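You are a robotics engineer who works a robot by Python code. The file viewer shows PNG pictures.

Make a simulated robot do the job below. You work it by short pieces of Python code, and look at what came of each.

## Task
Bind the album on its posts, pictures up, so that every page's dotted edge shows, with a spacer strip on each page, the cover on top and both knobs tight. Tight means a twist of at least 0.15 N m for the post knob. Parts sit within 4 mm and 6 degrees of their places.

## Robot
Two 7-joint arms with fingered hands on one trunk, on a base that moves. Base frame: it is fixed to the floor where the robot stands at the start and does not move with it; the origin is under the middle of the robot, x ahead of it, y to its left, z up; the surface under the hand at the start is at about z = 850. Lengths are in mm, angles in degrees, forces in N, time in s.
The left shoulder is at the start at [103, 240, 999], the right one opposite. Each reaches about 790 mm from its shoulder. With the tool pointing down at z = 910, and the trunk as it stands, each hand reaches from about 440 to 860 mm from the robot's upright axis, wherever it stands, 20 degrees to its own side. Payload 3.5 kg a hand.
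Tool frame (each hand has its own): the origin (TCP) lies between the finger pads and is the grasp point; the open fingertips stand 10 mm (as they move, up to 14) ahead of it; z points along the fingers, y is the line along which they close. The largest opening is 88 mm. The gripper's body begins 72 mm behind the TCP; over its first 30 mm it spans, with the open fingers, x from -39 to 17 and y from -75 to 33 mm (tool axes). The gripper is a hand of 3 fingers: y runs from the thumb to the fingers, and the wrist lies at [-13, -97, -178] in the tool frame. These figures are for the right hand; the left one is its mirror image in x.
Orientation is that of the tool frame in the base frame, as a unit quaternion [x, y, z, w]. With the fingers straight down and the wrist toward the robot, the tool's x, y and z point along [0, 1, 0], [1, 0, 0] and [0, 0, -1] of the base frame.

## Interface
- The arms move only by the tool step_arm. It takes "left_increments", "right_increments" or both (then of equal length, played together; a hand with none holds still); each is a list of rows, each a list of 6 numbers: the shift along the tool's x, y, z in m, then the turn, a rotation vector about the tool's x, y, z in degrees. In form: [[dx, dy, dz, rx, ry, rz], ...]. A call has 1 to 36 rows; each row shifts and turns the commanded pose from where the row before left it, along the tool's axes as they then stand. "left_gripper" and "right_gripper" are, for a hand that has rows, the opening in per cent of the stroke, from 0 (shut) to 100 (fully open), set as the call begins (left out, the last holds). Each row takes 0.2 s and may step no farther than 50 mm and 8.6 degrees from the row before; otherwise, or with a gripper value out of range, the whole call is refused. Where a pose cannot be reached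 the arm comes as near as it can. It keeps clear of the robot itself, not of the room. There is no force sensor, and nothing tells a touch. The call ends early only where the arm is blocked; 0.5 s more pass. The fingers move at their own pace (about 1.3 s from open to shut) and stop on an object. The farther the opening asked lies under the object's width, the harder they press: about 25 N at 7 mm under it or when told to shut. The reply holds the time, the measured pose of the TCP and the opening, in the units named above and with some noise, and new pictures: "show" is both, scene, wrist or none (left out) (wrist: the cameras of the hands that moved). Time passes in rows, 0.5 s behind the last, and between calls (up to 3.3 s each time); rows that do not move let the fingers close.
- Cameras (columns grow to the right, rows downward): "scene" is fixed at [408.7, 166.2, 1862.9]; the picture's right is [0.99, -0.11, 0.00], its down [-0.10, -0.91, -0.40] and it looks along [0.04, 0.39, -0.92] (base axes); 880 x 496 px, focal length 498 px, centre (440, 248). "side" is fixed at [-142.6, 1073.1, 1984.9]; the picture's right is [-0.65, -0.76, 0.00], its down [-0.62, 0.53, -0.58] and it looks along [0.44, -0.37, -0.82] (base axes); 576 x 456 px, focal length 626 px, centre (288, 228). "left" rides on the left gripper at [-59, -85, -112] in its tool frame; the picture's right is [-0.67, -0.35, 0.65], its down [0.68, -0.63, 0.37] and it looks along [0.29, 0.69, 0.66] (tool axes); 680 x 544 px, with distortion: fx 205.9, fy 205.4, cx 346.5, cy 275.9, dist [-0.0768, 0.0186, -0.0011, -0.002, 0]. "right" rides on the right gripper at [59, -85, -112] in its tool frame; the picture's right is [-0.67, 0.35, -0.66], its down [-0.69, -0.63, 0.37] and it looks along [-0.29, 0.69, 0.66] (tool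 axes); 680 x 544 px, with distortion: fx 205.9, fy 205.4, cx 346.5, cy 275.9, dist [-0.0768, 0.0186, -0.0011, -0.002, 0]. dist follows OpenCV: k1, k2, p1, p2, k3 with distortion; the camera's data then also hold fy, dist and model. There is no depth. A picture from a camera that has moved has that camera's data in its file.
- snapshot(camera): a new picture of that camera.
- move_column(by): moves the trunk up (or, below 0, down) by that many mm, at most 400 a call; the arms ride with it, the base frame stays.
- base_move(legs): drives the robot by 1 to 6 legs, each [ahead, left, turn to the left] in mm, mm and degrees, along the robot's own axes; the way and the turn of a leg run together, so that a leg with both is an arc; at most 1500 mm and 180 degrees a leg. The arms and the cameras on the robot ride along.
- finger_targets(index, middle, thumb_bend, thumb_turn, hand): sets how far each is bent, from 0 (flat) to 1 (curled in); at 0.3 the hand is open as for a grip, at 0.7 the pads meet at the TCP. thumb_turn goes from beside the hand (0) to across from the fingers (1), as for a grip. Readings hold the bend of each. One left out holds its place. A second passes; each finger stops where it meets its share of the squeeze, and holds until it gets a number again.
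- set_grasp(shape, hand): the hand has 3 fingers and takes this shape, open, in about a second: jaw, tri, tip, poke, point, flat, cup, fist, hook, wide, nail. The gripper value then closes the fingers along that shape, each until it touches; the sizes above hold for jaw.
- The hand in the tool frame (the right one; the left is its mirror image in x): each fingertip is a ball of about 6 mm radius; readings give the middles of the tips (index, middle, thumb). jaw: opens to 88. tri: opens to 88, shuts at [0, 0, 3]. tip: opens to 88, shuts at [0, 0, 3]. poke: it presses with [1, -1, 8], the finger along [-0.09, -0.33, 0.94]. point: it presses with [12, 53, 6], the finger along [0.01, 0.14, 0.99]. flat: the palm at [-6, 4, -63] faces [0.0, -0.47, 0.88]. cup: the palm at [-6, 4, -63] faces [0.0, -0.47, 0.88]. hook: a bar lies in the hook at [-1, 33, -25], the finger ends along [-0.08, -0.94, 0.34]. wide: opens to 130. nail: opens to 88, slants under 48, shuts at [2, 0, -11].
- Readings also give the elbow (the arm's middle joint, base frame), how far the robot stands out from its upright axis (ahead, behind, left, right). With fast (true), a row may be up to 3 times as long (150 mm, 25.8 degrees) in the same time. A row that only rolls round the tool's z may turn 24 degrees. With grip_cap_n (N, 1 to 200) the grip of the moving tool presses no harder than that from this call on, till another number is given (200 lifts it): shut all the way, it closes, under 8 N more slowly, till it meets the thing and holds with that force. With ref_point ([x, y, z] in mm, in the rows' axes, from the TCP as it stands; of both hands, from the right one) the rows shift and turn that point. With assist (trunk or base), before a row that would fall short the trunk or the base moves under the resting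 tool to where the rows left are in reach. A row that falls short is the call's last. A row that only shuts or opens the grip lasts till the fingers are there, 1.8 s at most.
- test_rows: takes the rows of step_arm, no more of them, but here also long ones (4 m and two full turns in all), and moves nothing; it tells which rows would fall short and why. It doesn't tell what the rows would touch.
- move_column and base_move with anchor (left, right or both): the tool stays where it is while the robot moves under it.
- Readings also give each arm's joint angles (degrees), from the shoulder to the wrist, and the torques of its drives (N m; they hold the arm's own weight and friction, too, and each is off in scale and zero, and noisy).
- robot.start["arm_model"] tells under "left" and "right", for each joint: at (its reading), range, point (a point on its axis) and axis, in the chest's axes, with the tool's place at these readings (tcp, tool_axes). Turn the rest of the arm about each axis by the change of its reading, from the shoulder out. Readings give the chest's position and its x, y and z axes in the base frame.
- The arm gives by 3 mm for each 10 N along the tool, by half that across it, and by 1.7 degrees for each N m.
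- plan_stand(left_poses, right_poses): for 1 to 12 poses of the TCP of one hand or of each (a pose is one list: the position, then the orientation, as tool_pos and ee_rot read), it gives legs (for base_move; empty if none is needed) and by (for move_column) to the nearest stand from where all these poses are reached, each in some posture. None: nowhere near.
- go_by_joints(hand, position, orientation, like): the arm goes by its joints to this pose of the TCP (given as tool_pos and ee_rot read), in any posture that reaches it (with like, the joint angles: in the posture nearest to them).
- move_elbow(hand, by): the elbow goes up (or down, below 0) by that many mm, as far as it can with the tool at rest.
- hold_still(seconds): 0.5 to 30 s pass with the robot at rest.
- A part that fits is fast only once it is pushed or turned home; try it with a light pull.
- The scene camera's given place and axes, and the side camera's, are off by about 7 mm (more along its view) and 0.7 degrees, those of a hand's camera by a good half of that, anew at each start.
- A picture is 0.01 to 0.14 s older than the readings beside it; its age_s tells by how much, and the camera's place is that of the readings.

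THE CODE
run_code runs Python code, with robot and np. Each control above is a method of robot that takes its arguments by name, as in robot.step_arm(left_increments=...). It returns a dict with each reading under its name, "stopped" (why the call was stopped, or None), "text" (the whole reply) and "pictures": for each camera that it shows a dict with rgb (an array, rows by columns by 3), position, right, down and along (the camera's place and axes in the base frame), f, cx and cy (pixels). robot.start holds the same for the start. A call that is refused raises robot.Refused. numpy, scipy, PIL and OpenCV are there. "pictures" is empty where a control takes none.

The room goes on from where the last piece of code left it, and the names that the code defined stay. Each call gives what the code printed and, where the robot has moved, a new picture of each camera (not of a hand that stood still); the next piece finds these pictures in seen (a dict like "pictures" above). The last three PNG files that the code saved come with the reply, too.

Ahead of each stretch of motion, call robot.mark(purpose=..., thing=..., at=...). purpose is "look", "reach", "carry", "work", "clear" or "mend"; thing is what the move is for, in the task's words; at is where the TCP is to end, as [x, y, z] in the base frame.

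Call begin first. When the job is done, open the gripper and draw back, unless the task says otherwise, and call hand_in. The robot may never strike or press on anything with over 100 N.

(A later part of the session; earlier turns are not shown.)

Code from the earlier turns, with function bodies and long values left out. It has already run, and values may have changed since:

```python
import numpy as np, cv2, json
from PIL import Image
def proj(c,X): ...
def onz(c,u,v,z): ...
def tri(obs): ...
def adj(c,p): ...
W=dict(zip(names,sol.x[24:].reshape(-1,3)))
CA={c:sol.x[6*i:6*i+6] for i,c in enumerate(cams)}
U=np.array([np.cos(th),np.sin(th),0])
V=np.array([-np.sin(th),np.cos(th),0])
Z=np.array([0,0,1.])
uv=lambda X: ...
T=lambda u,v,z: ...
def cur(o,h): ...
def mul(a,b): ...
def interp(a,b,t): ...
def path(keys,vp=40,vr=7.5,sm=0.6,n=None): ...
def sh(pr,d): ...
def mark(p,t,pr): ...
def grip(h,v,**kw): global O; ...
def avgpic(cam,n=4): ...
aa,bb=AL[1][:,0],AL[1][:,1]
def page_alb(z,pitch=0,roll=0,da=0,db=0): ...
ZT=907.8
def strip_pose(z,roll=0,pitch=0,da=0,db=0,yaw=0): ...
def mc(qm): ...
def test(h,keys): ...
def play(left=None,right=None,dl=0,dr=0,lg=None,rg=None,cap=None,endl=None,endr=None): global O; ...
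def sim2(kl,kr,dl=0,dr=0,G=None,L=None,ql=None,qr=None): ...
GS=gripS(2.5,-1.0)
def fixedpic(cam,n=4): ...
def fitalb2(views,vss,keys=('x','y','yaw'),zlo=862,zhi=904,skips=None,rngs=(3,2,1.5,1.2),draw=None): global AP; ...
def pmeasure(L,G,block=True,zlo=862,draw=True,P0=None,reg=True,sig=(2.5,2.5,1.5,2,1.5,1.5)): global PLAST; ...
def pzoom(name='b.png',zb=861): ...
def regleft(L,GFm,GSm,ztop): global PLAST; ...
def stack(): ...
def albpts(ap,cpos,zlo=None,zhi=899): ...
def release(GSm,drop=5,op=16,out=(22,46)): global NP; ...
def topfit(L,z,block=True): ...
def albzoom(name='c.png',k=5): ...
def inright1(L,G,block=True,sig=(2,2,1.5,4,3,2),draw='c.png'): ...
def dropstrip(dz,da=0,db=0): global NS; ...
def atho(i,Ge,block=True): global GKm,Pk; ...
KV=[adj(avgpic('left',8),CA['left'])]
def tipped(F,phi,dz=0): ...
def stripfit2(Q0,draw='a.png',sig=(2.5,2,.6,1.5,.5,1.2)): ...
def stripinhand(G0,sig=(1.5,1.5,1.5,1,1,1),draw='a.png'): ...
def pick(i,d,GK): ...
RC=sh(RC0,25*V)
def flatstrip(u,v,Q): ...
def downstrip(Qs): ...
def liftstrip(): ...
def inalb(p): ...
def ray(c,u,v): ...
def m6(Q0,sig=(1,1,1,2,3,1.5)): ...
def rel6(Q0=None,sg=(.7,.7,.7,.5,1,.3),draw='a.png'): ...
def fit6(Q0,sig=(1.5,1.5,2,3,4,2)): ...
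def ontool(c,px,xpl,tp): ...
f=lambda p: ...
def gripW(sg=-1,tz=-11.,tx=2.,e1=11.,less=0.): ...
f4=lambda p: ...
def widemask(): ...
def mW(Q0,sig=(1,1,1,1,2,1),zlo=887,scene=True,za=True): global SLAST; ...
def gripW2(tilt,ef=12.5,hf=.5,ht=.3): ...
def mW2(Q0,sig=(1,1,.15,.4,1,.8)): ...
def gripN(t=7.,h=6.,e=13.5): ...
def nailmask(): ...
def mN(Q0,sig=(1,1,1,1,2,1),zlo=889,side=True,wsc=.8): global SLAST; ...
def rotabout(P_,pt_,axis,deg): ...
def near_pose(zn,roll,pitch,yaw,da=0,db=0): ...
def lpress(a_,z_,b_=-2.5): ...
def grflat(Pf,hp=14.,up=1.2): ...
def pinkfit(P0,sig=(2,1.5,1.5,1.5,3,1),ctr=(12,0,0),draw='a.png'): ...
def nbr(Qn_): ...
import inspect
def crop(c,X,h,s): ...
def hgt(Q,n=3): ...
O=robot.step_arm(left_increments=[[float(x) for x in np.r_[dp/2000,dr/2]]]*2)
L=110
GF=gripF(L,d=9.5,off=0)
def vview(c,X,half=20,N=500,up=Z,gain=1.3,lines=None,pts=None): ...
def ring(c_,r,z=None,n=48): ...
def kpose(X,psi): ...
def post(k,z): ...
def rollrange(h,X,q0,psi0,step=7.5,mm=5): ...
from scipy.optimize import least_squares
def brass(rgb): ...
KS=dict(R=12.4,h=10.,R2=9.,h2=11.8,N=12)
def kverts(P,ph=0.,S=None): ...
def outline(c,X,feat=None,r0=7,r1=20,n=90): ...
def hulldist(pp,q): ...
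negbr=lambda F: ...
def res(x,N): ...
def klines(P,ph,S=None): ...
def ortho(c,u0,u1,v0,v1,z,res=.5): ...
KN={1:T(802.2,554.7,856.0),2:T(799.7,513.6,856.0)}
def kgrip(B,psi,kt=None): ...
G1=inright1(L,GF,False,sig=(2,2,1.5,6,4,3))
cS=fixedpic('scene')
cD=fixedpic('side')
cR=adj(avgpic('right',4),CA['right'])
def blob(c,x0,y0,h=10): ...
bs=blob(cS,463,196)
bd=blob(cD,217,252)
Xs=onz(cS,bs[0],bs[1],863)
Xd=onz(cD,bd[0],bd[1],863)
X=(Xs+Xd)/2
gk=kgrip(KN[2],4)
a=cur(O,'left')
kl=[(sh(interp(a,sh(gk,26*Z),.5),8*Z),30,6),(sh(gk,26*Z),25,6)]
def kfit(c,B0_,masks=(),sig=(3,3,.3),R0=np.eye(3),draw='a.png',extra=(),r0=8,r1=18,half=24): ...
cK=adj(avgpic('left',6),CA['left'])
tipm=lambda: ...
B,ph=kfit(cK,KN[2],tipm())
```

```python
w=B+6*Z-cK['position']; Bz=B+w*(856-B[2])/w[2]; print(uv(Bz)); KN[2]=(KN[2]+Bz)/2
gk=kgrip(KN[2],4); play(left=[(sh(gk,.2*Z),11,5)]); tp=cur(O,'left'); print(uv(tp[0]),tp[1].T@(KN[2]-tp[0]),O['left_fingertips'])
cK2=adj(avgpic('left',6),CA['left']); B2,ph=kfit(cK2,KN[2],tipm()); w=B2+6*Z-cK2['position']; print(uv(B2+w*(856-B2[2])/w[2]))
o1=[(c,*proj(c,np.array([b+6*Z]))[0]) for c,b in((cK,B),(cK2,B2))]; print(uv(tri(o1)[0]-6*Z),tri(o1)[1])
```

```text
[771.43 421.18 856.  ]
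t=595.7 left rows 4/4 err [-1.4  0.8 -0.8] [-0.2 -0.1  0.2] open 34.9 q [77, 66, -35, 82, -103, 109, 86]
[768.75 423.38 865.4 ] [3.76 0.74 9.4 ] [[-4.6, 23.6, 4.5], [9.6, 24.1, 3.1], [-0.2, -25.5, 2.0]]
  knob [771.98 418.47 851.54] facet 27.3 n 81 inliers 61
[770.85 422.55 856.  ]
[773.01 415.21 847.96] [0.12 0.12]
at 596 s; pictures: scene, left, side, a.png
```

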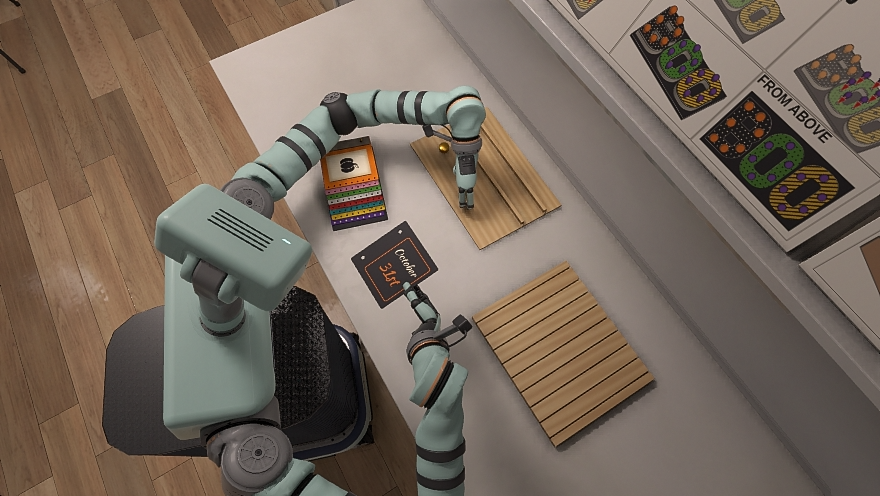

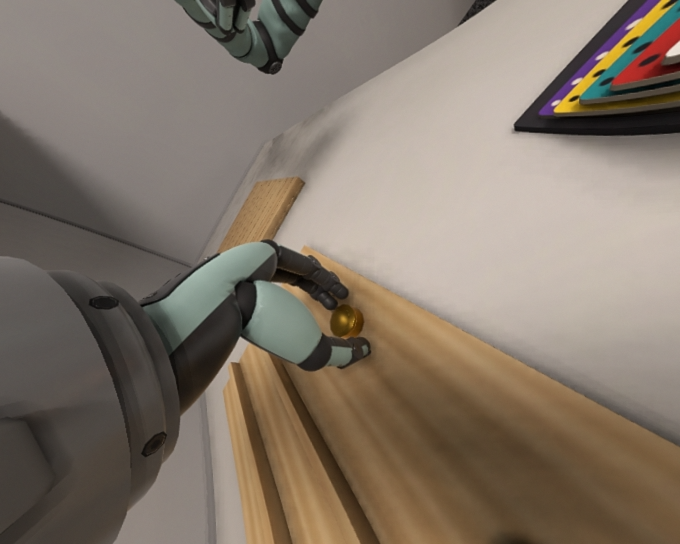

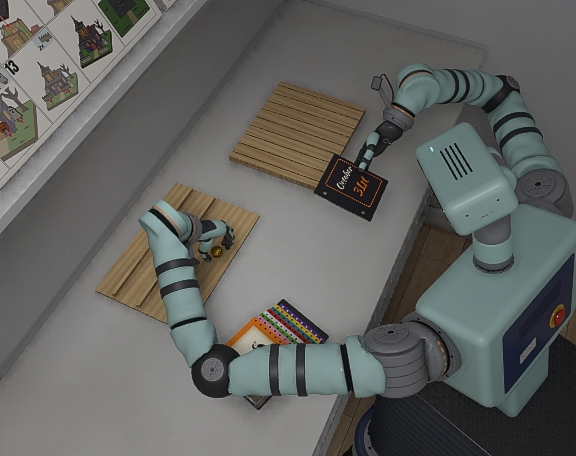

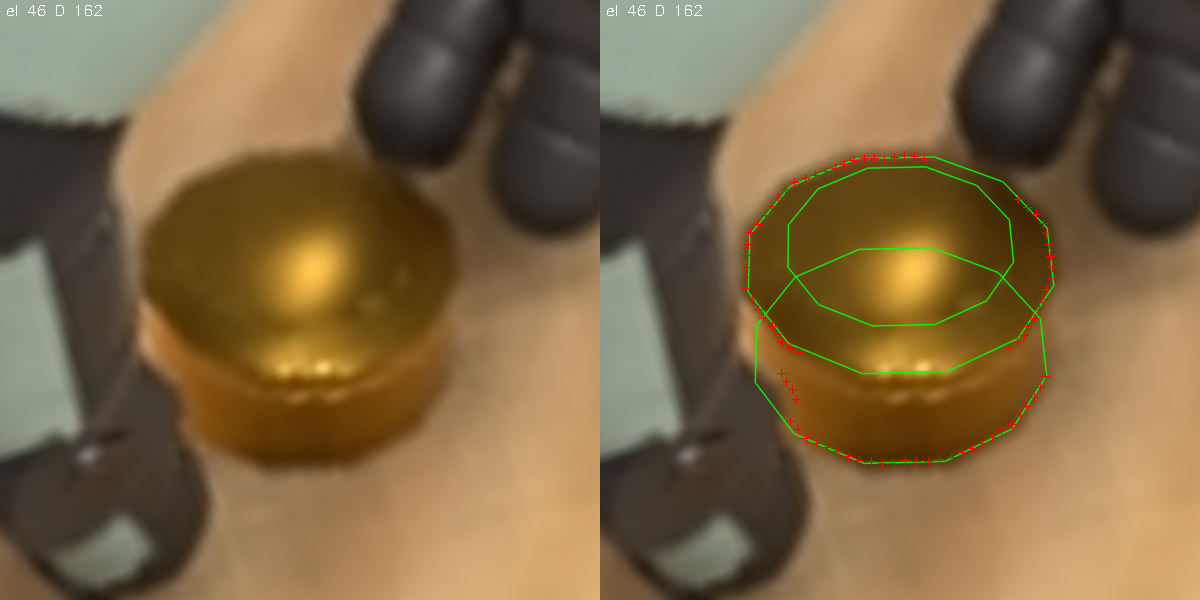

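```python
blue=lambda F:(np.clip(F[...,2],0,255)/255)**1.0*255
obs=[]
for ci,c in enumerate(KV):
    for ki,k in enumerate(('knob1','knob2')):
        X=W[k]-1*Z; p=proj(c,np.array([X]))[0]
        if 40<p[0]<640 and 40<p[1]<500: obs.append((ci,ki,outline(c,X,blue,9,17)))
x0=kf12.copy(); r=least_squares(res,x0,args=(12,),loss='soft_l1'); xb=r.x; print(round(r.cost,1),uv(np.r_[xb[:2],0]).round(1),uv(np.r_[xb[3:5],0]).round(1),'R,h,z0',xb[6:9].round(2),xb[9:].reshape(-1,3).round(1).tolist())
KS.update(R=xb[6],h=xb[7],h2=xb[7]+1.8)
def kfit(c,B0_,masks=(),sig=(3,3,5),R0=np.eye(3),draw='a.png',extra=(),r0=8,r1=18,half=24,feat=None):
    """knob's bottom centre and facet angle from its outline in a close picture"""
    B=np.array(B0_,float); best=None
    for it in range(2):
        e=outline(c,B+6*Z,feat or blue,r0,r1); ok=e[:,2]>max(.3,.25*np.median(e[:,2]))
        for p_,r_ in masks:
            w=np.array([ray(c,q[0],q[1])[1] for q in e]); d_=p_-c['position']; ok&=np.linalg.norm(np.cross(w,d_),axis=1)>r_
        e=e[ok]; sc=np.linalg.norm(B-c['position'])/205
        def f(x):
            r_=hulldist(proj(c,kverts((x[:3],R0),x[3])),e[:,:2])*sc/.25; return np.r_[np.sign(r_)*np.sqrt(np.log1p(r_**2)),(x[:3]-B0_)/sig*2]
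        best=min((least_squares(f,np.r_[B,ph]) for ph in(0,10,20)),key=lambda r:r.cost); B=best.x[:3]
    rr=hulldist(proj(c,kverts((B,R0),best.x[3])),e[:,:2])*sc; print('  knob',uv(B).round(2),'facet',round(best.x[3]%30,1),'n',len(e),'inliers',(abs(rr)<.4).sum())
    if draw:
        D=np.linalg.norm(B+6*Z-c['position']); pts=[c['position']+D*ray(c,q[0],q[1])[1] for q in e]
        Image.fromarray(np.hstack([vview(c,B+6*Z,half,600),vview(c,B+6*Z,half,600,lines=klines((B,R0),best.x[3])+list(extra),pts=pts)])).save(draw)
    return B,best.x[3]
for c in KV[3:]:
    for B_ in(T(802.2,554.7,856),T(799.7,513.6,856)): kfit(c,B_,draw=None)
print('now'); kfit(cK,KN[2],draw='b.png'); kfit(cK2,KN[2],tipm())
```

```text
2002.2 [801.9 554.3   0. ] [799.4 512.8   0. ] R,h,z0 [ 12.53  11.18 854.29] [[-0.0, -1.3, 0.3], [2.2, 0.5, 16.3], [0.5, -0.1, -0.3], [-0.2, -1.4, 0.1], [-0.4, 0.1, -0.5], [0.2, 0.5, -1.3], [-0.7, -0.0, -0.1]]
  knob [802.69 555.58 854.71] facet 27.7 n 90 inliers 79
  knob [800.19 513.91 854.04] facet 0.0 n 90 inliers 87
  knob [802.24 554.11 855.16] facet 27.6 n 90 inliers 83
  knob [799.74 512.51 854.73] facet 0.8 n 90 inliers 88
  knob [801.49 553.89 855.52] facet 27.5 n 90 inliers 90
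  knob [799.   512.08 855.25] facet 0.2 n 90 inliers 89
  knob [802.55 554.14 854.62] facet 27.7 n 90 inliers 86
  knob [800.02 512.38 854.25] facet 29.6 n 90 inliers 89
now
  knob [771.91 419.69 853.65] facet 28.4 n 90 inliers 72
  knob [771.69 419.63 852.54] facet 29.4 n 78 inliers 58
at 596 s; pictures: b.png, a.png
```

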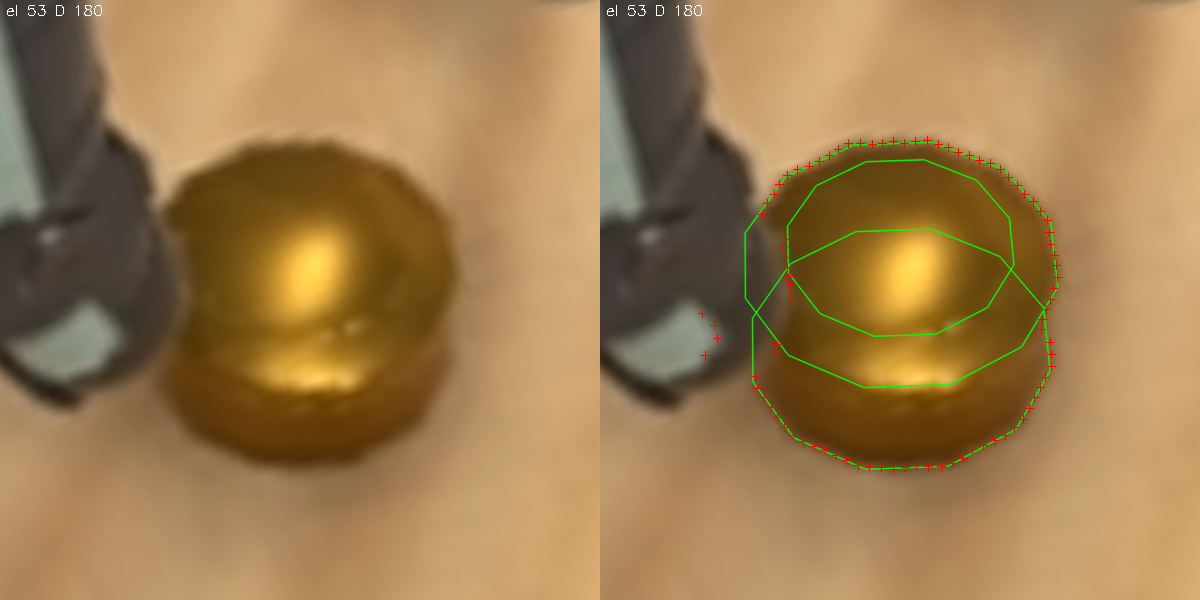

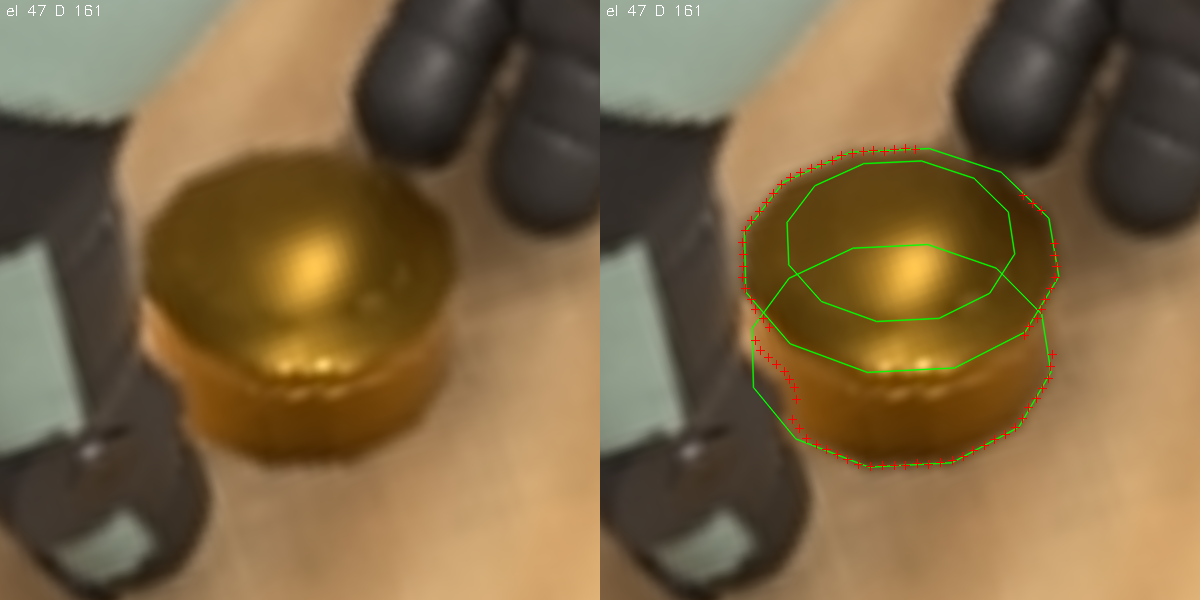

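```python
R_=cur(O,'left')[1]
O=robot.step_arm(left_increments=[[float(x) for x in R_.T@(.7*U-1.8*V-1.5*Z)/1000]+[0.,0.,0.],[0.]*6]); print(O['t'],uv(cur(O,'left')[0]),O['left_fingertips'])
grip('left',0,grip_cap_n=18); a=cur(O,'left'); tips=np.array(O['left_fingertips']); gapy=tips[:2,1].mean()-tips[2,1]; print('gap',gapy,O['left_joint torques'])
if gapy>27:
    mark('carry','knob',kgrip(post(0,902),0)); play(left=[(sh(a,22*Z),10,5)]); print(O['left_fingertips'],O['right_fingertips'])
    tp=cur(O,'left'); cK3=adj(avgpic('left',6),CA['left']); B3,ph=kfit(cK3,tp[0]+tp[1]@np.array([2.2,.5,10.5]),tipm(),sig=(1.5,1.5,2)); print(tp[1].T@(B3-tp[0]))
```

```text
596.5 [769.44 422.73 866.  ] [[-5.0, 22.9, 2.6], [10.0, 23.8, 3.3], [0.2, -25.9, 1.8]]
t=597.2 None [769.5  422.15 866.4 ] open 29.4 [[-5.0, 20.3, 3.5], [9.9, 18.7, 3.1], [0.0, -22.7, 3.3]] [0.57, 0.6, 0.55, 1.0]
gap 42.2 [7.78, 5.97, 3.16, 0.89, -0.61, -0.26, -0.01]
t=599.2 left rows 4/4 err [ 1.8 -1.4 -3.7] [-0.1 -0.   0. ] open 14.0 q [80, 66, -35, 80, -103, 111, 85]
[[-4.7, 10.8, 3.9], [8.8, 11.8, 4.7], [-1.3, -16.9, 2.9]] [[5.1, 5.0, 2.7], [-9.8, 3.6, 3.2], [0.0, -5.9, 3.1]]
  knob [774.71 419.5  872.93] facet 0.9 n 27 inliers 16
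[ 3.7  -0.16 11.76]
at 599 s; pictures: scene, left, side, a.png
```

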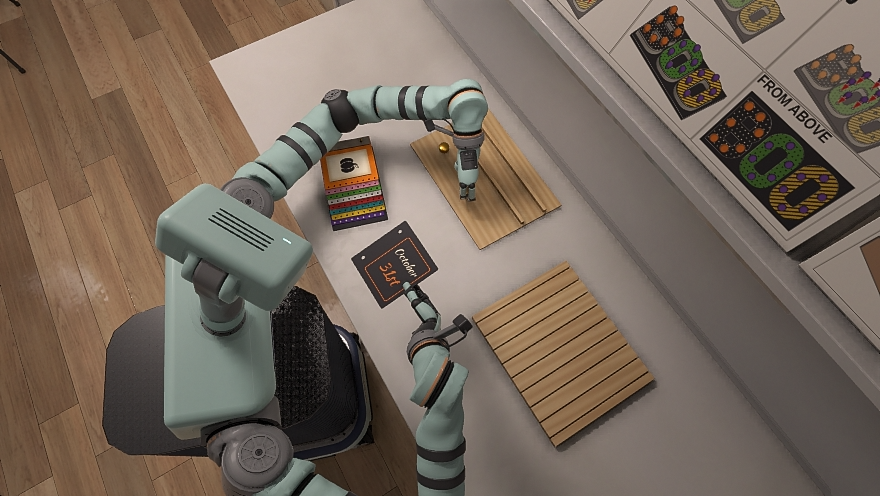

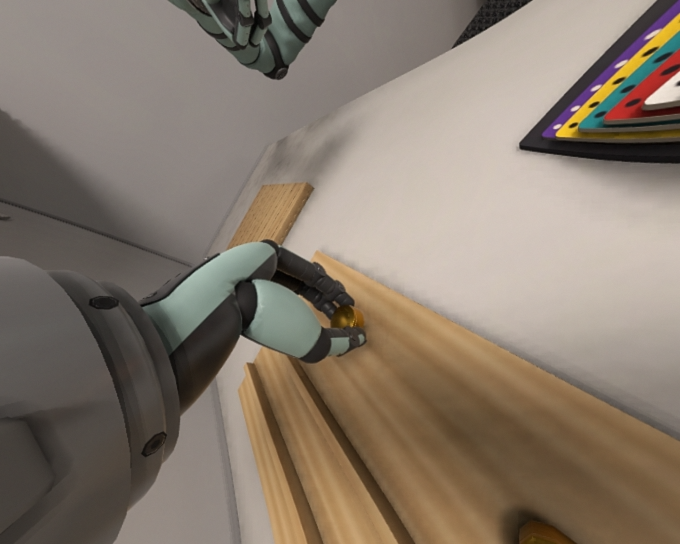

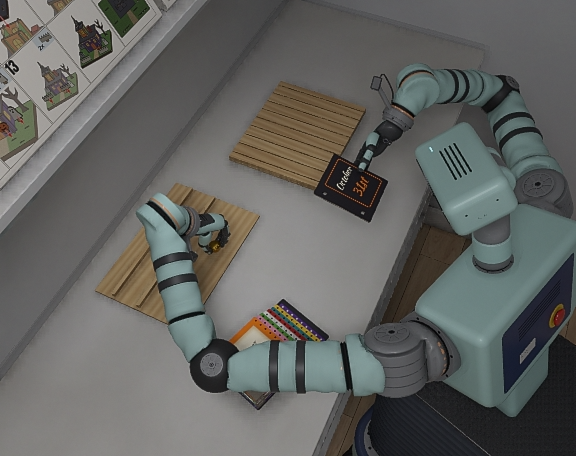

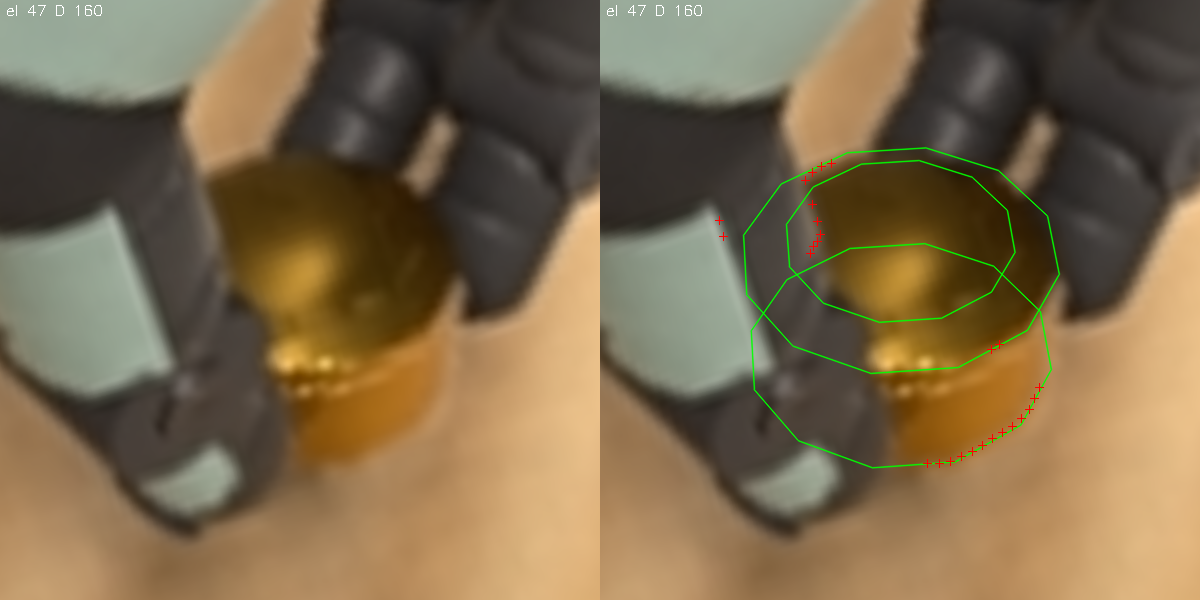

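```python
KTm=np.array([2.3,-2.0,9.6]); GSm=GS
GFm=inright1(L,G1,False,sig=(2,2,1.5,4,3,3))
pitch=16
hv=mul(page_alb(ZT+9,pitch),GFm); a=cur(O,'left'); LW=mul(strip_pose(915,da=-72,db=80),GS); near=sh(hv,40*Z+75*aa)
kl=[(sh(a,48*Z+20*V-6*U),30,6),sh(LW,28*Z),LW]; kr=[(near,32,6)]; n=max(0,len(path([a]+kl))-len(path([cur(O,'right')]+kr)))
sim2(kl,kr,0,n,GFm,L)
if test('left',kl) and test('right',kr):
    mark('carry','cover',hv); play(left=kl,right=kr,dr=n); print(O['right_fingertips'],O['left_fingertips'])
    cs_=regleft(L,GFm,GS,897)
    GFm=pmeasure(L,GFm,False,reg=False,sig=(2.5,2.5,3,4,2,1.5))
```

```text
search [85, 82, 82, 81, 81] [-1.7 -1.8 -1.4  0.5 -2.1  0.6]
  page 0:26/+0.00 1:26/-0.00 2:28/+0.07 3:15/-0.11 9:12/+0.67
 in right pos [103.5   2.1   1.9] z_tool [-1.    0.02 -0.  ] y_tool [ 0.    0.11 -0.99] [[100.9, 7.7, -2.5], [100.1, -7.2, -2.7], [100.4, 1.5, 7.8]]
gap [192, 188, 174, 156, 143, 127, 117, 108, 108, 111, 108, 104]
err 0 margins 23 19 J4min 80 [36, 124, -37, 85, -50, 102, 39] m23 [123, 18, -63, 104, -118, 78, 2] m40
left every row is in reach
right every row is in reach
t=601.9 left rows 11/11 err [ 1.   2.7 -2.2] [-0.   0.3 -0.1] open 13.5 q [38, 124, -38, 86, -50, 102, 40]
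t=601.9 right rows 10/11 err [-0.4  0.5 -1.7] [ 0.1  0.1 -0.1] open 0.0 q [122, 18, -62, 105, -119, 78, 3]
[[5.1, 5.0, 2.7], [-9.8, 3.6, 3.2], [0.0, -5.9, 3.1]] [[-4.7, 10.8, 3.9], [8.8, 11.8, 4.7], [-1.4, -15.9, 1.8]]
  alb 0:27/-0.10 4:3/+0.01 5:3/+1.01 6:3/+0.15 7:3/+0.92 8:9/-0.11 9:9/-0.05 cam [ 0.56 -0.12  0.43  0.03 -0.07 -0.03]
  alb 2:20/+0.03 3:7/-0.10 cam [ 0.01 -0.02 -0.    0.    0.    0.  ]
  alb 1:50/+0.01 3:4/+0.08 cam [ 0.01  0.   -0.   -0.    0.   -0.  ]
  album shift [-0.02 -0.07] yaw -0.0
  search [323, 323, 322, 321, 321] [ 2.   3.2  2.1 -0.2 -0.3 -0.1]
  page 0:26/+0.14 1:26/+0.19 2:28/+0.22 3:23/+0.07 4:8/+0.56 5:8/+0.54 8:28/+0.24
  page 1:26/+0.48 2:28/+0.29 4:10/+0.21 5:12/+0.45 6:23/-0.27 9:1/+0.60
  page 0:26/+0.47 3:21/+0.34 4:16/+0.15 5:16/-0.05 7:26/+0.07 8:28/+0.07
 near [ 76.19   3.15 956.8 ]  far [ 76.73   3.15 956.92] pitch 16.7 roll -0.1
  pos [101.3  -0.9  -0.4] z_tool [-1.    0.01  0.01] y_tool [-0.01  0.11 -0.99]
at 602 s; pictures: scene, right, left, side, c.png, b.png, a.png
```

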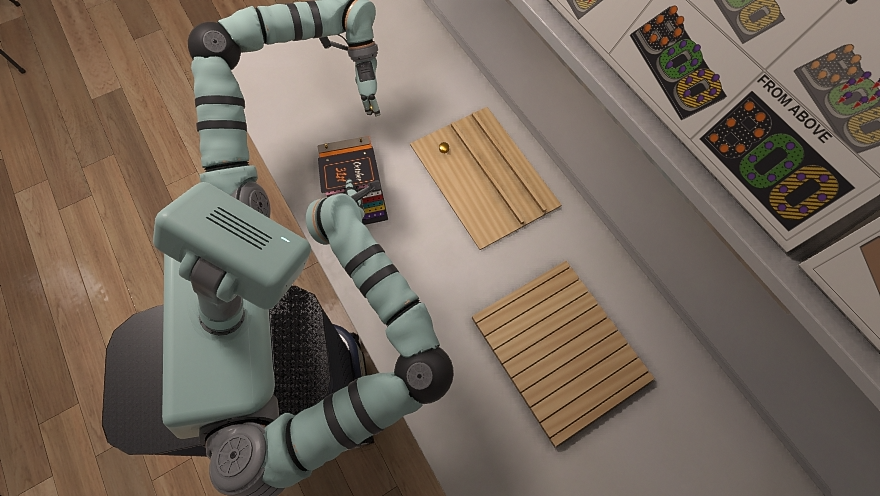

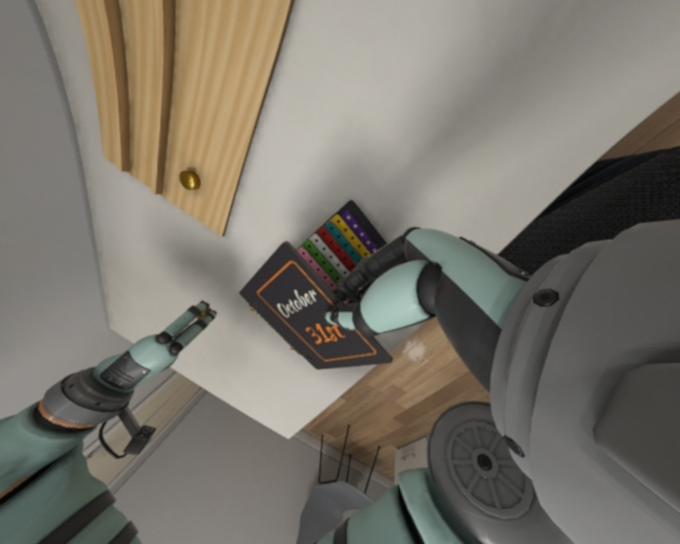

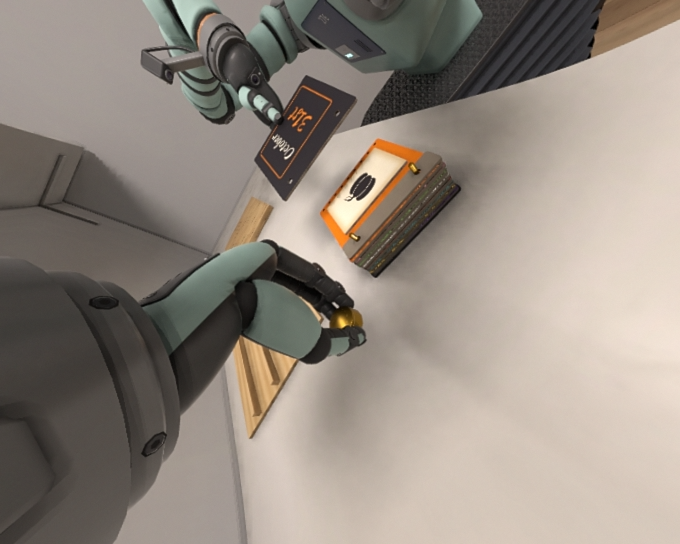

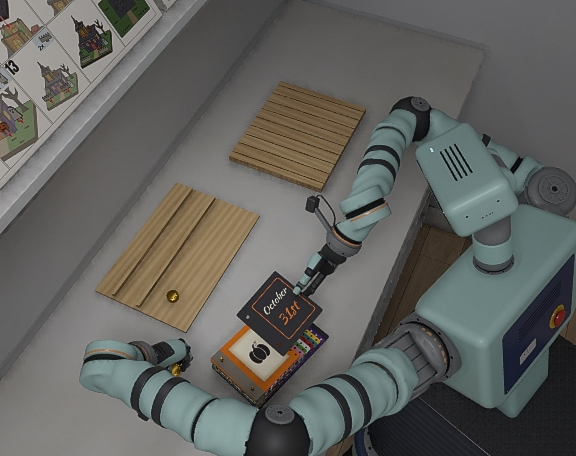

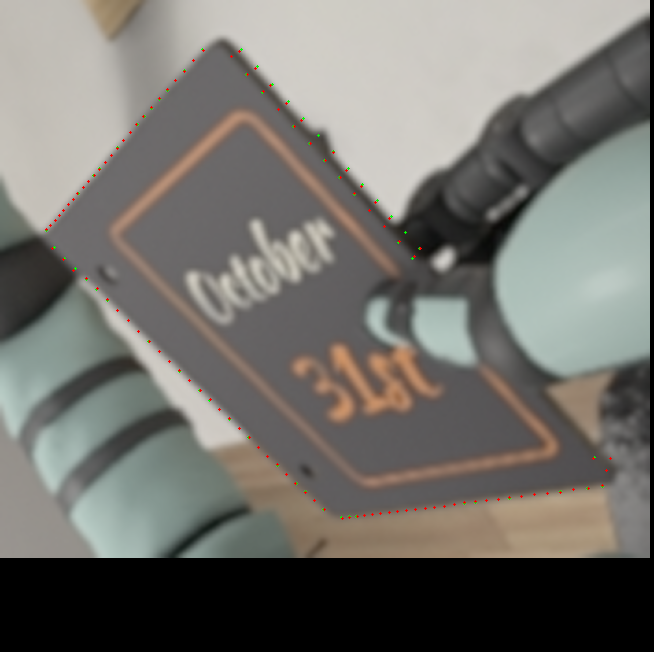

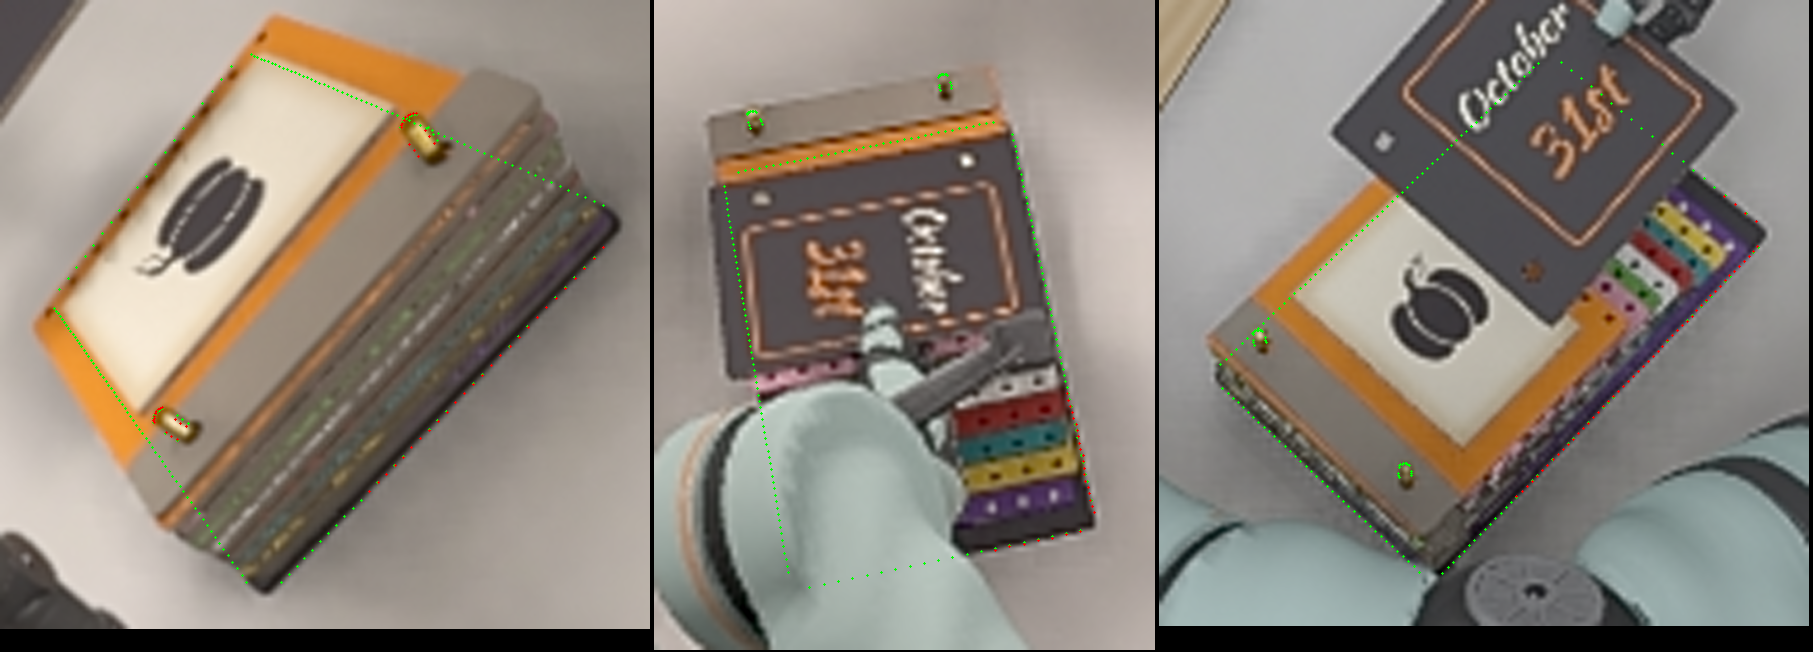

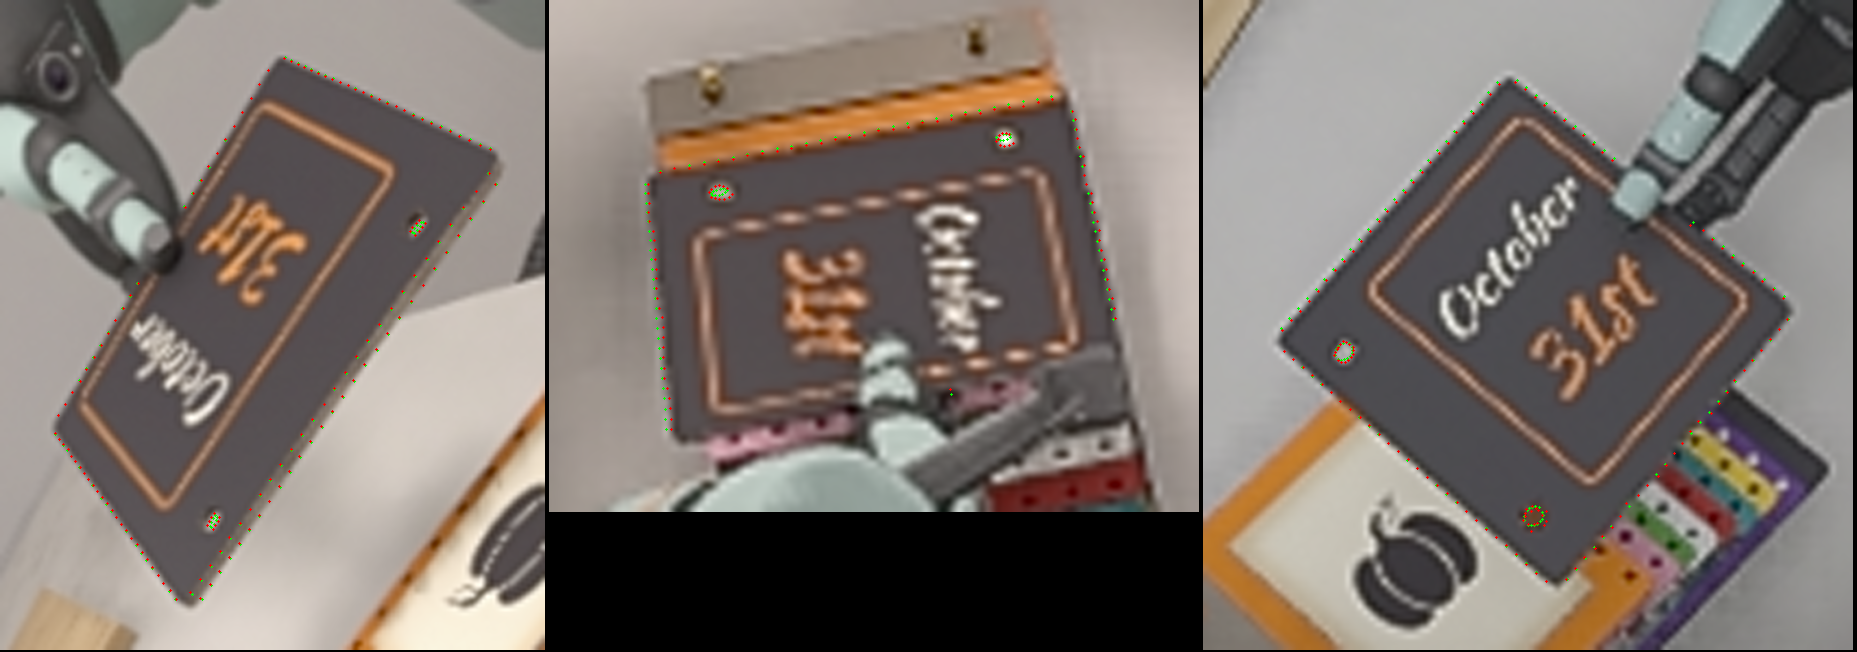

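```python
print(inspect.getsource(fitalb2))
def postlines(k,z0=897,r=2.4): return [ring(post(k,ZT),r),ring(post(k,z0),r)]
def postview(cs,name='a.png',z0=897,half=12,N=420):
    Image.fromarray(np.vstack([np.hstack([vview(c,post(k,903),half,N,lines=postlines(k,z0) if j else None,gain=1.1) for c in cs for j in(0,1)]) for k in(0,1)])).save(name)
postview([cs_[0],cs_[1]])
```

```text
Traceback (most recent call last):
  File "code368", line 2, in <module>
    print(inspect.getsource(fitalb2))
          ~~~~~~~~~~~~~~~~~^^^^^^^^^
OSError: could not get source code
at 602 s; pictures: none, as the robot has not moved
```

```python
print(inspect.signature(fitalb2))
def postlines(k,z0=897,r=2.4): return [ring(post(k,ZT),r),ring(post(k,z0),r)]
def postview(cs,name='a.png',z0=897,half=12,N=420):
    Image.fromarray(np.vstack([np.hstack([vview(c,post(k,903),half,N,lines=postlines(k,z0) if j else None,gain=1.1) for c in cs for j in(0,1)]) for k in(0,1)])).save(name)
postview([cs_[0],cs_[1]])
```

```text
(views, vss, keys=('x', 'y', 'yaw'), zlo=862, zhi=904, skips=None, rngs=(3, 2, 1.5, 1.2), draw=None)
at 602 s; pictures: a.png
```

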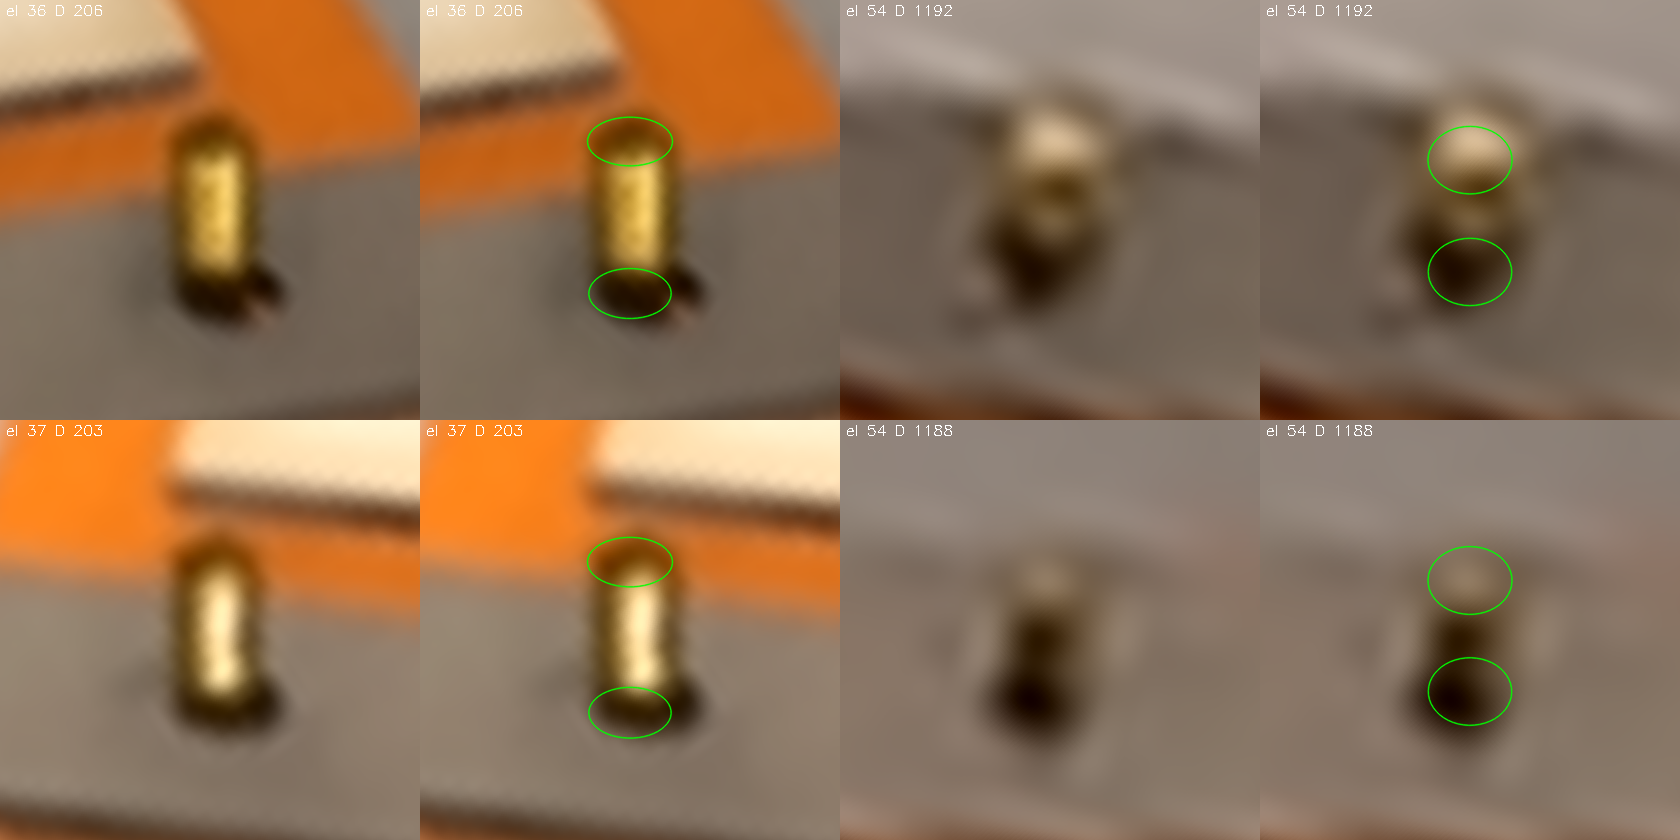

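```python
c0=dict(PLAST['views'][0][0]); c0['position']=c0['position']-.3*aa+.4*bb
PLAST['views'][0]=(c0,)+tuple(PLAST['views'][0][1:])
GFm=pmeasure(L,GFm,False,reg=False,sig=(2.5,2.5,3,4,2,1.5),draw=False)
p=16
kr=[(mul(page_alb(ZT+14,p,da=14),GFm),25,5),(mul(page_alb(ZT+5,p),GFm),10,4)]
fin=mul(page_alb(902.8,p),GFm); print('final TCP',inalb(fin[0]),'hand pitch',np.degrees(np.arcsin(-fin[1][2,2])))
sim2([cur(O,'left')],kr+[fin])
if test('right',kr+[fin]):
    mark('carry','cover',fin); play(right=kr); print(O['right_fingertips'])
    GFm=pmeasure(L,GFm,False,reg=False,sig=(2,2,2,2,1.5,1.5)); pzoom('b.png',897)
```

```text
search [327, 326, 323, 322, 322] [ 0.4  0.4 -1.9 -0.2 -0.3 -0.1]
  page 0:26/-0.27 1:26/-0.27 2:26/-0.72 3:23/-0.28 4:5/+0.26 5:7/+0.26 8:20/-0.13
  page 1:26/+0.25 2:28/-0.24 4:10/+0.32 5:12/+0.08 6:22/-0.15
  page 0:26/+0.41 3:20/+0.12 4:16/+0.12 5:16/+0.46 7:26/-0.03 8:28/+0.27
 near [ 76.37   3.38 955.3 ]  far [ 76.84   3.37 955.27] pitch 17.5 roll 0.0
  pos [101.7  -1.3  -0. ] z_tool [-1.    0.02  0.03] y_tool [-0.02  0.11 -0.99]
final TCP [85.8, -1.3, 928.9] hand pitch 14.5049917511466
gap [138, 133, 125, 117, 110, 106, 104, 102]
err 0 margins 23 26 J4min 85 [38, 123, -38, 85, -51, 102, 39] m24 [120, 3, -68, 90, -124, 71, 3] m26
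right every row is in reach
t=603.5 right rows 6/6 err [ 0.7 -0.1  0.2] [-0.   0.2 -0.1] open 0.0 q [121, 4, -67, 90, -123, 71, 3]
[[5.1, 5.0, 2.7], [-9.8, 3.6, 3.2], [0.0, -5.9, 3.1]]
  search [269, 268, 268, 268, 267] [-0.2 -0.1 -0.9  0.2 -0.5 -0.4]
  page 0:26/+0.05 1:24/+0.09 2:27/+0.04 3:23/+0.01 4:14/+0.19 5:11/+0.42 8:28/+0.12
  page 1:26/+0.23 2:28/+0.20 4:10/+0.38 5:12/+0.18 6:21/-0.05
  page 0:26/+0.44 2:23/-0.10 3:20/+0.18 4:16/+0.30 5:16/+0.46 7:23/+0.23
 near [ -1.48   1.14 913.53]  far [ -1.19   1.14 913.83] pitch 15.5 roll -0.2
  pos [102.7  -1.4  -0.3] z_tool [-1.    0.02  0.02] y_tool [-0.01  0.11 -0.99]
at 603 s; pictures: scene, right, side, a.png, b.png
```

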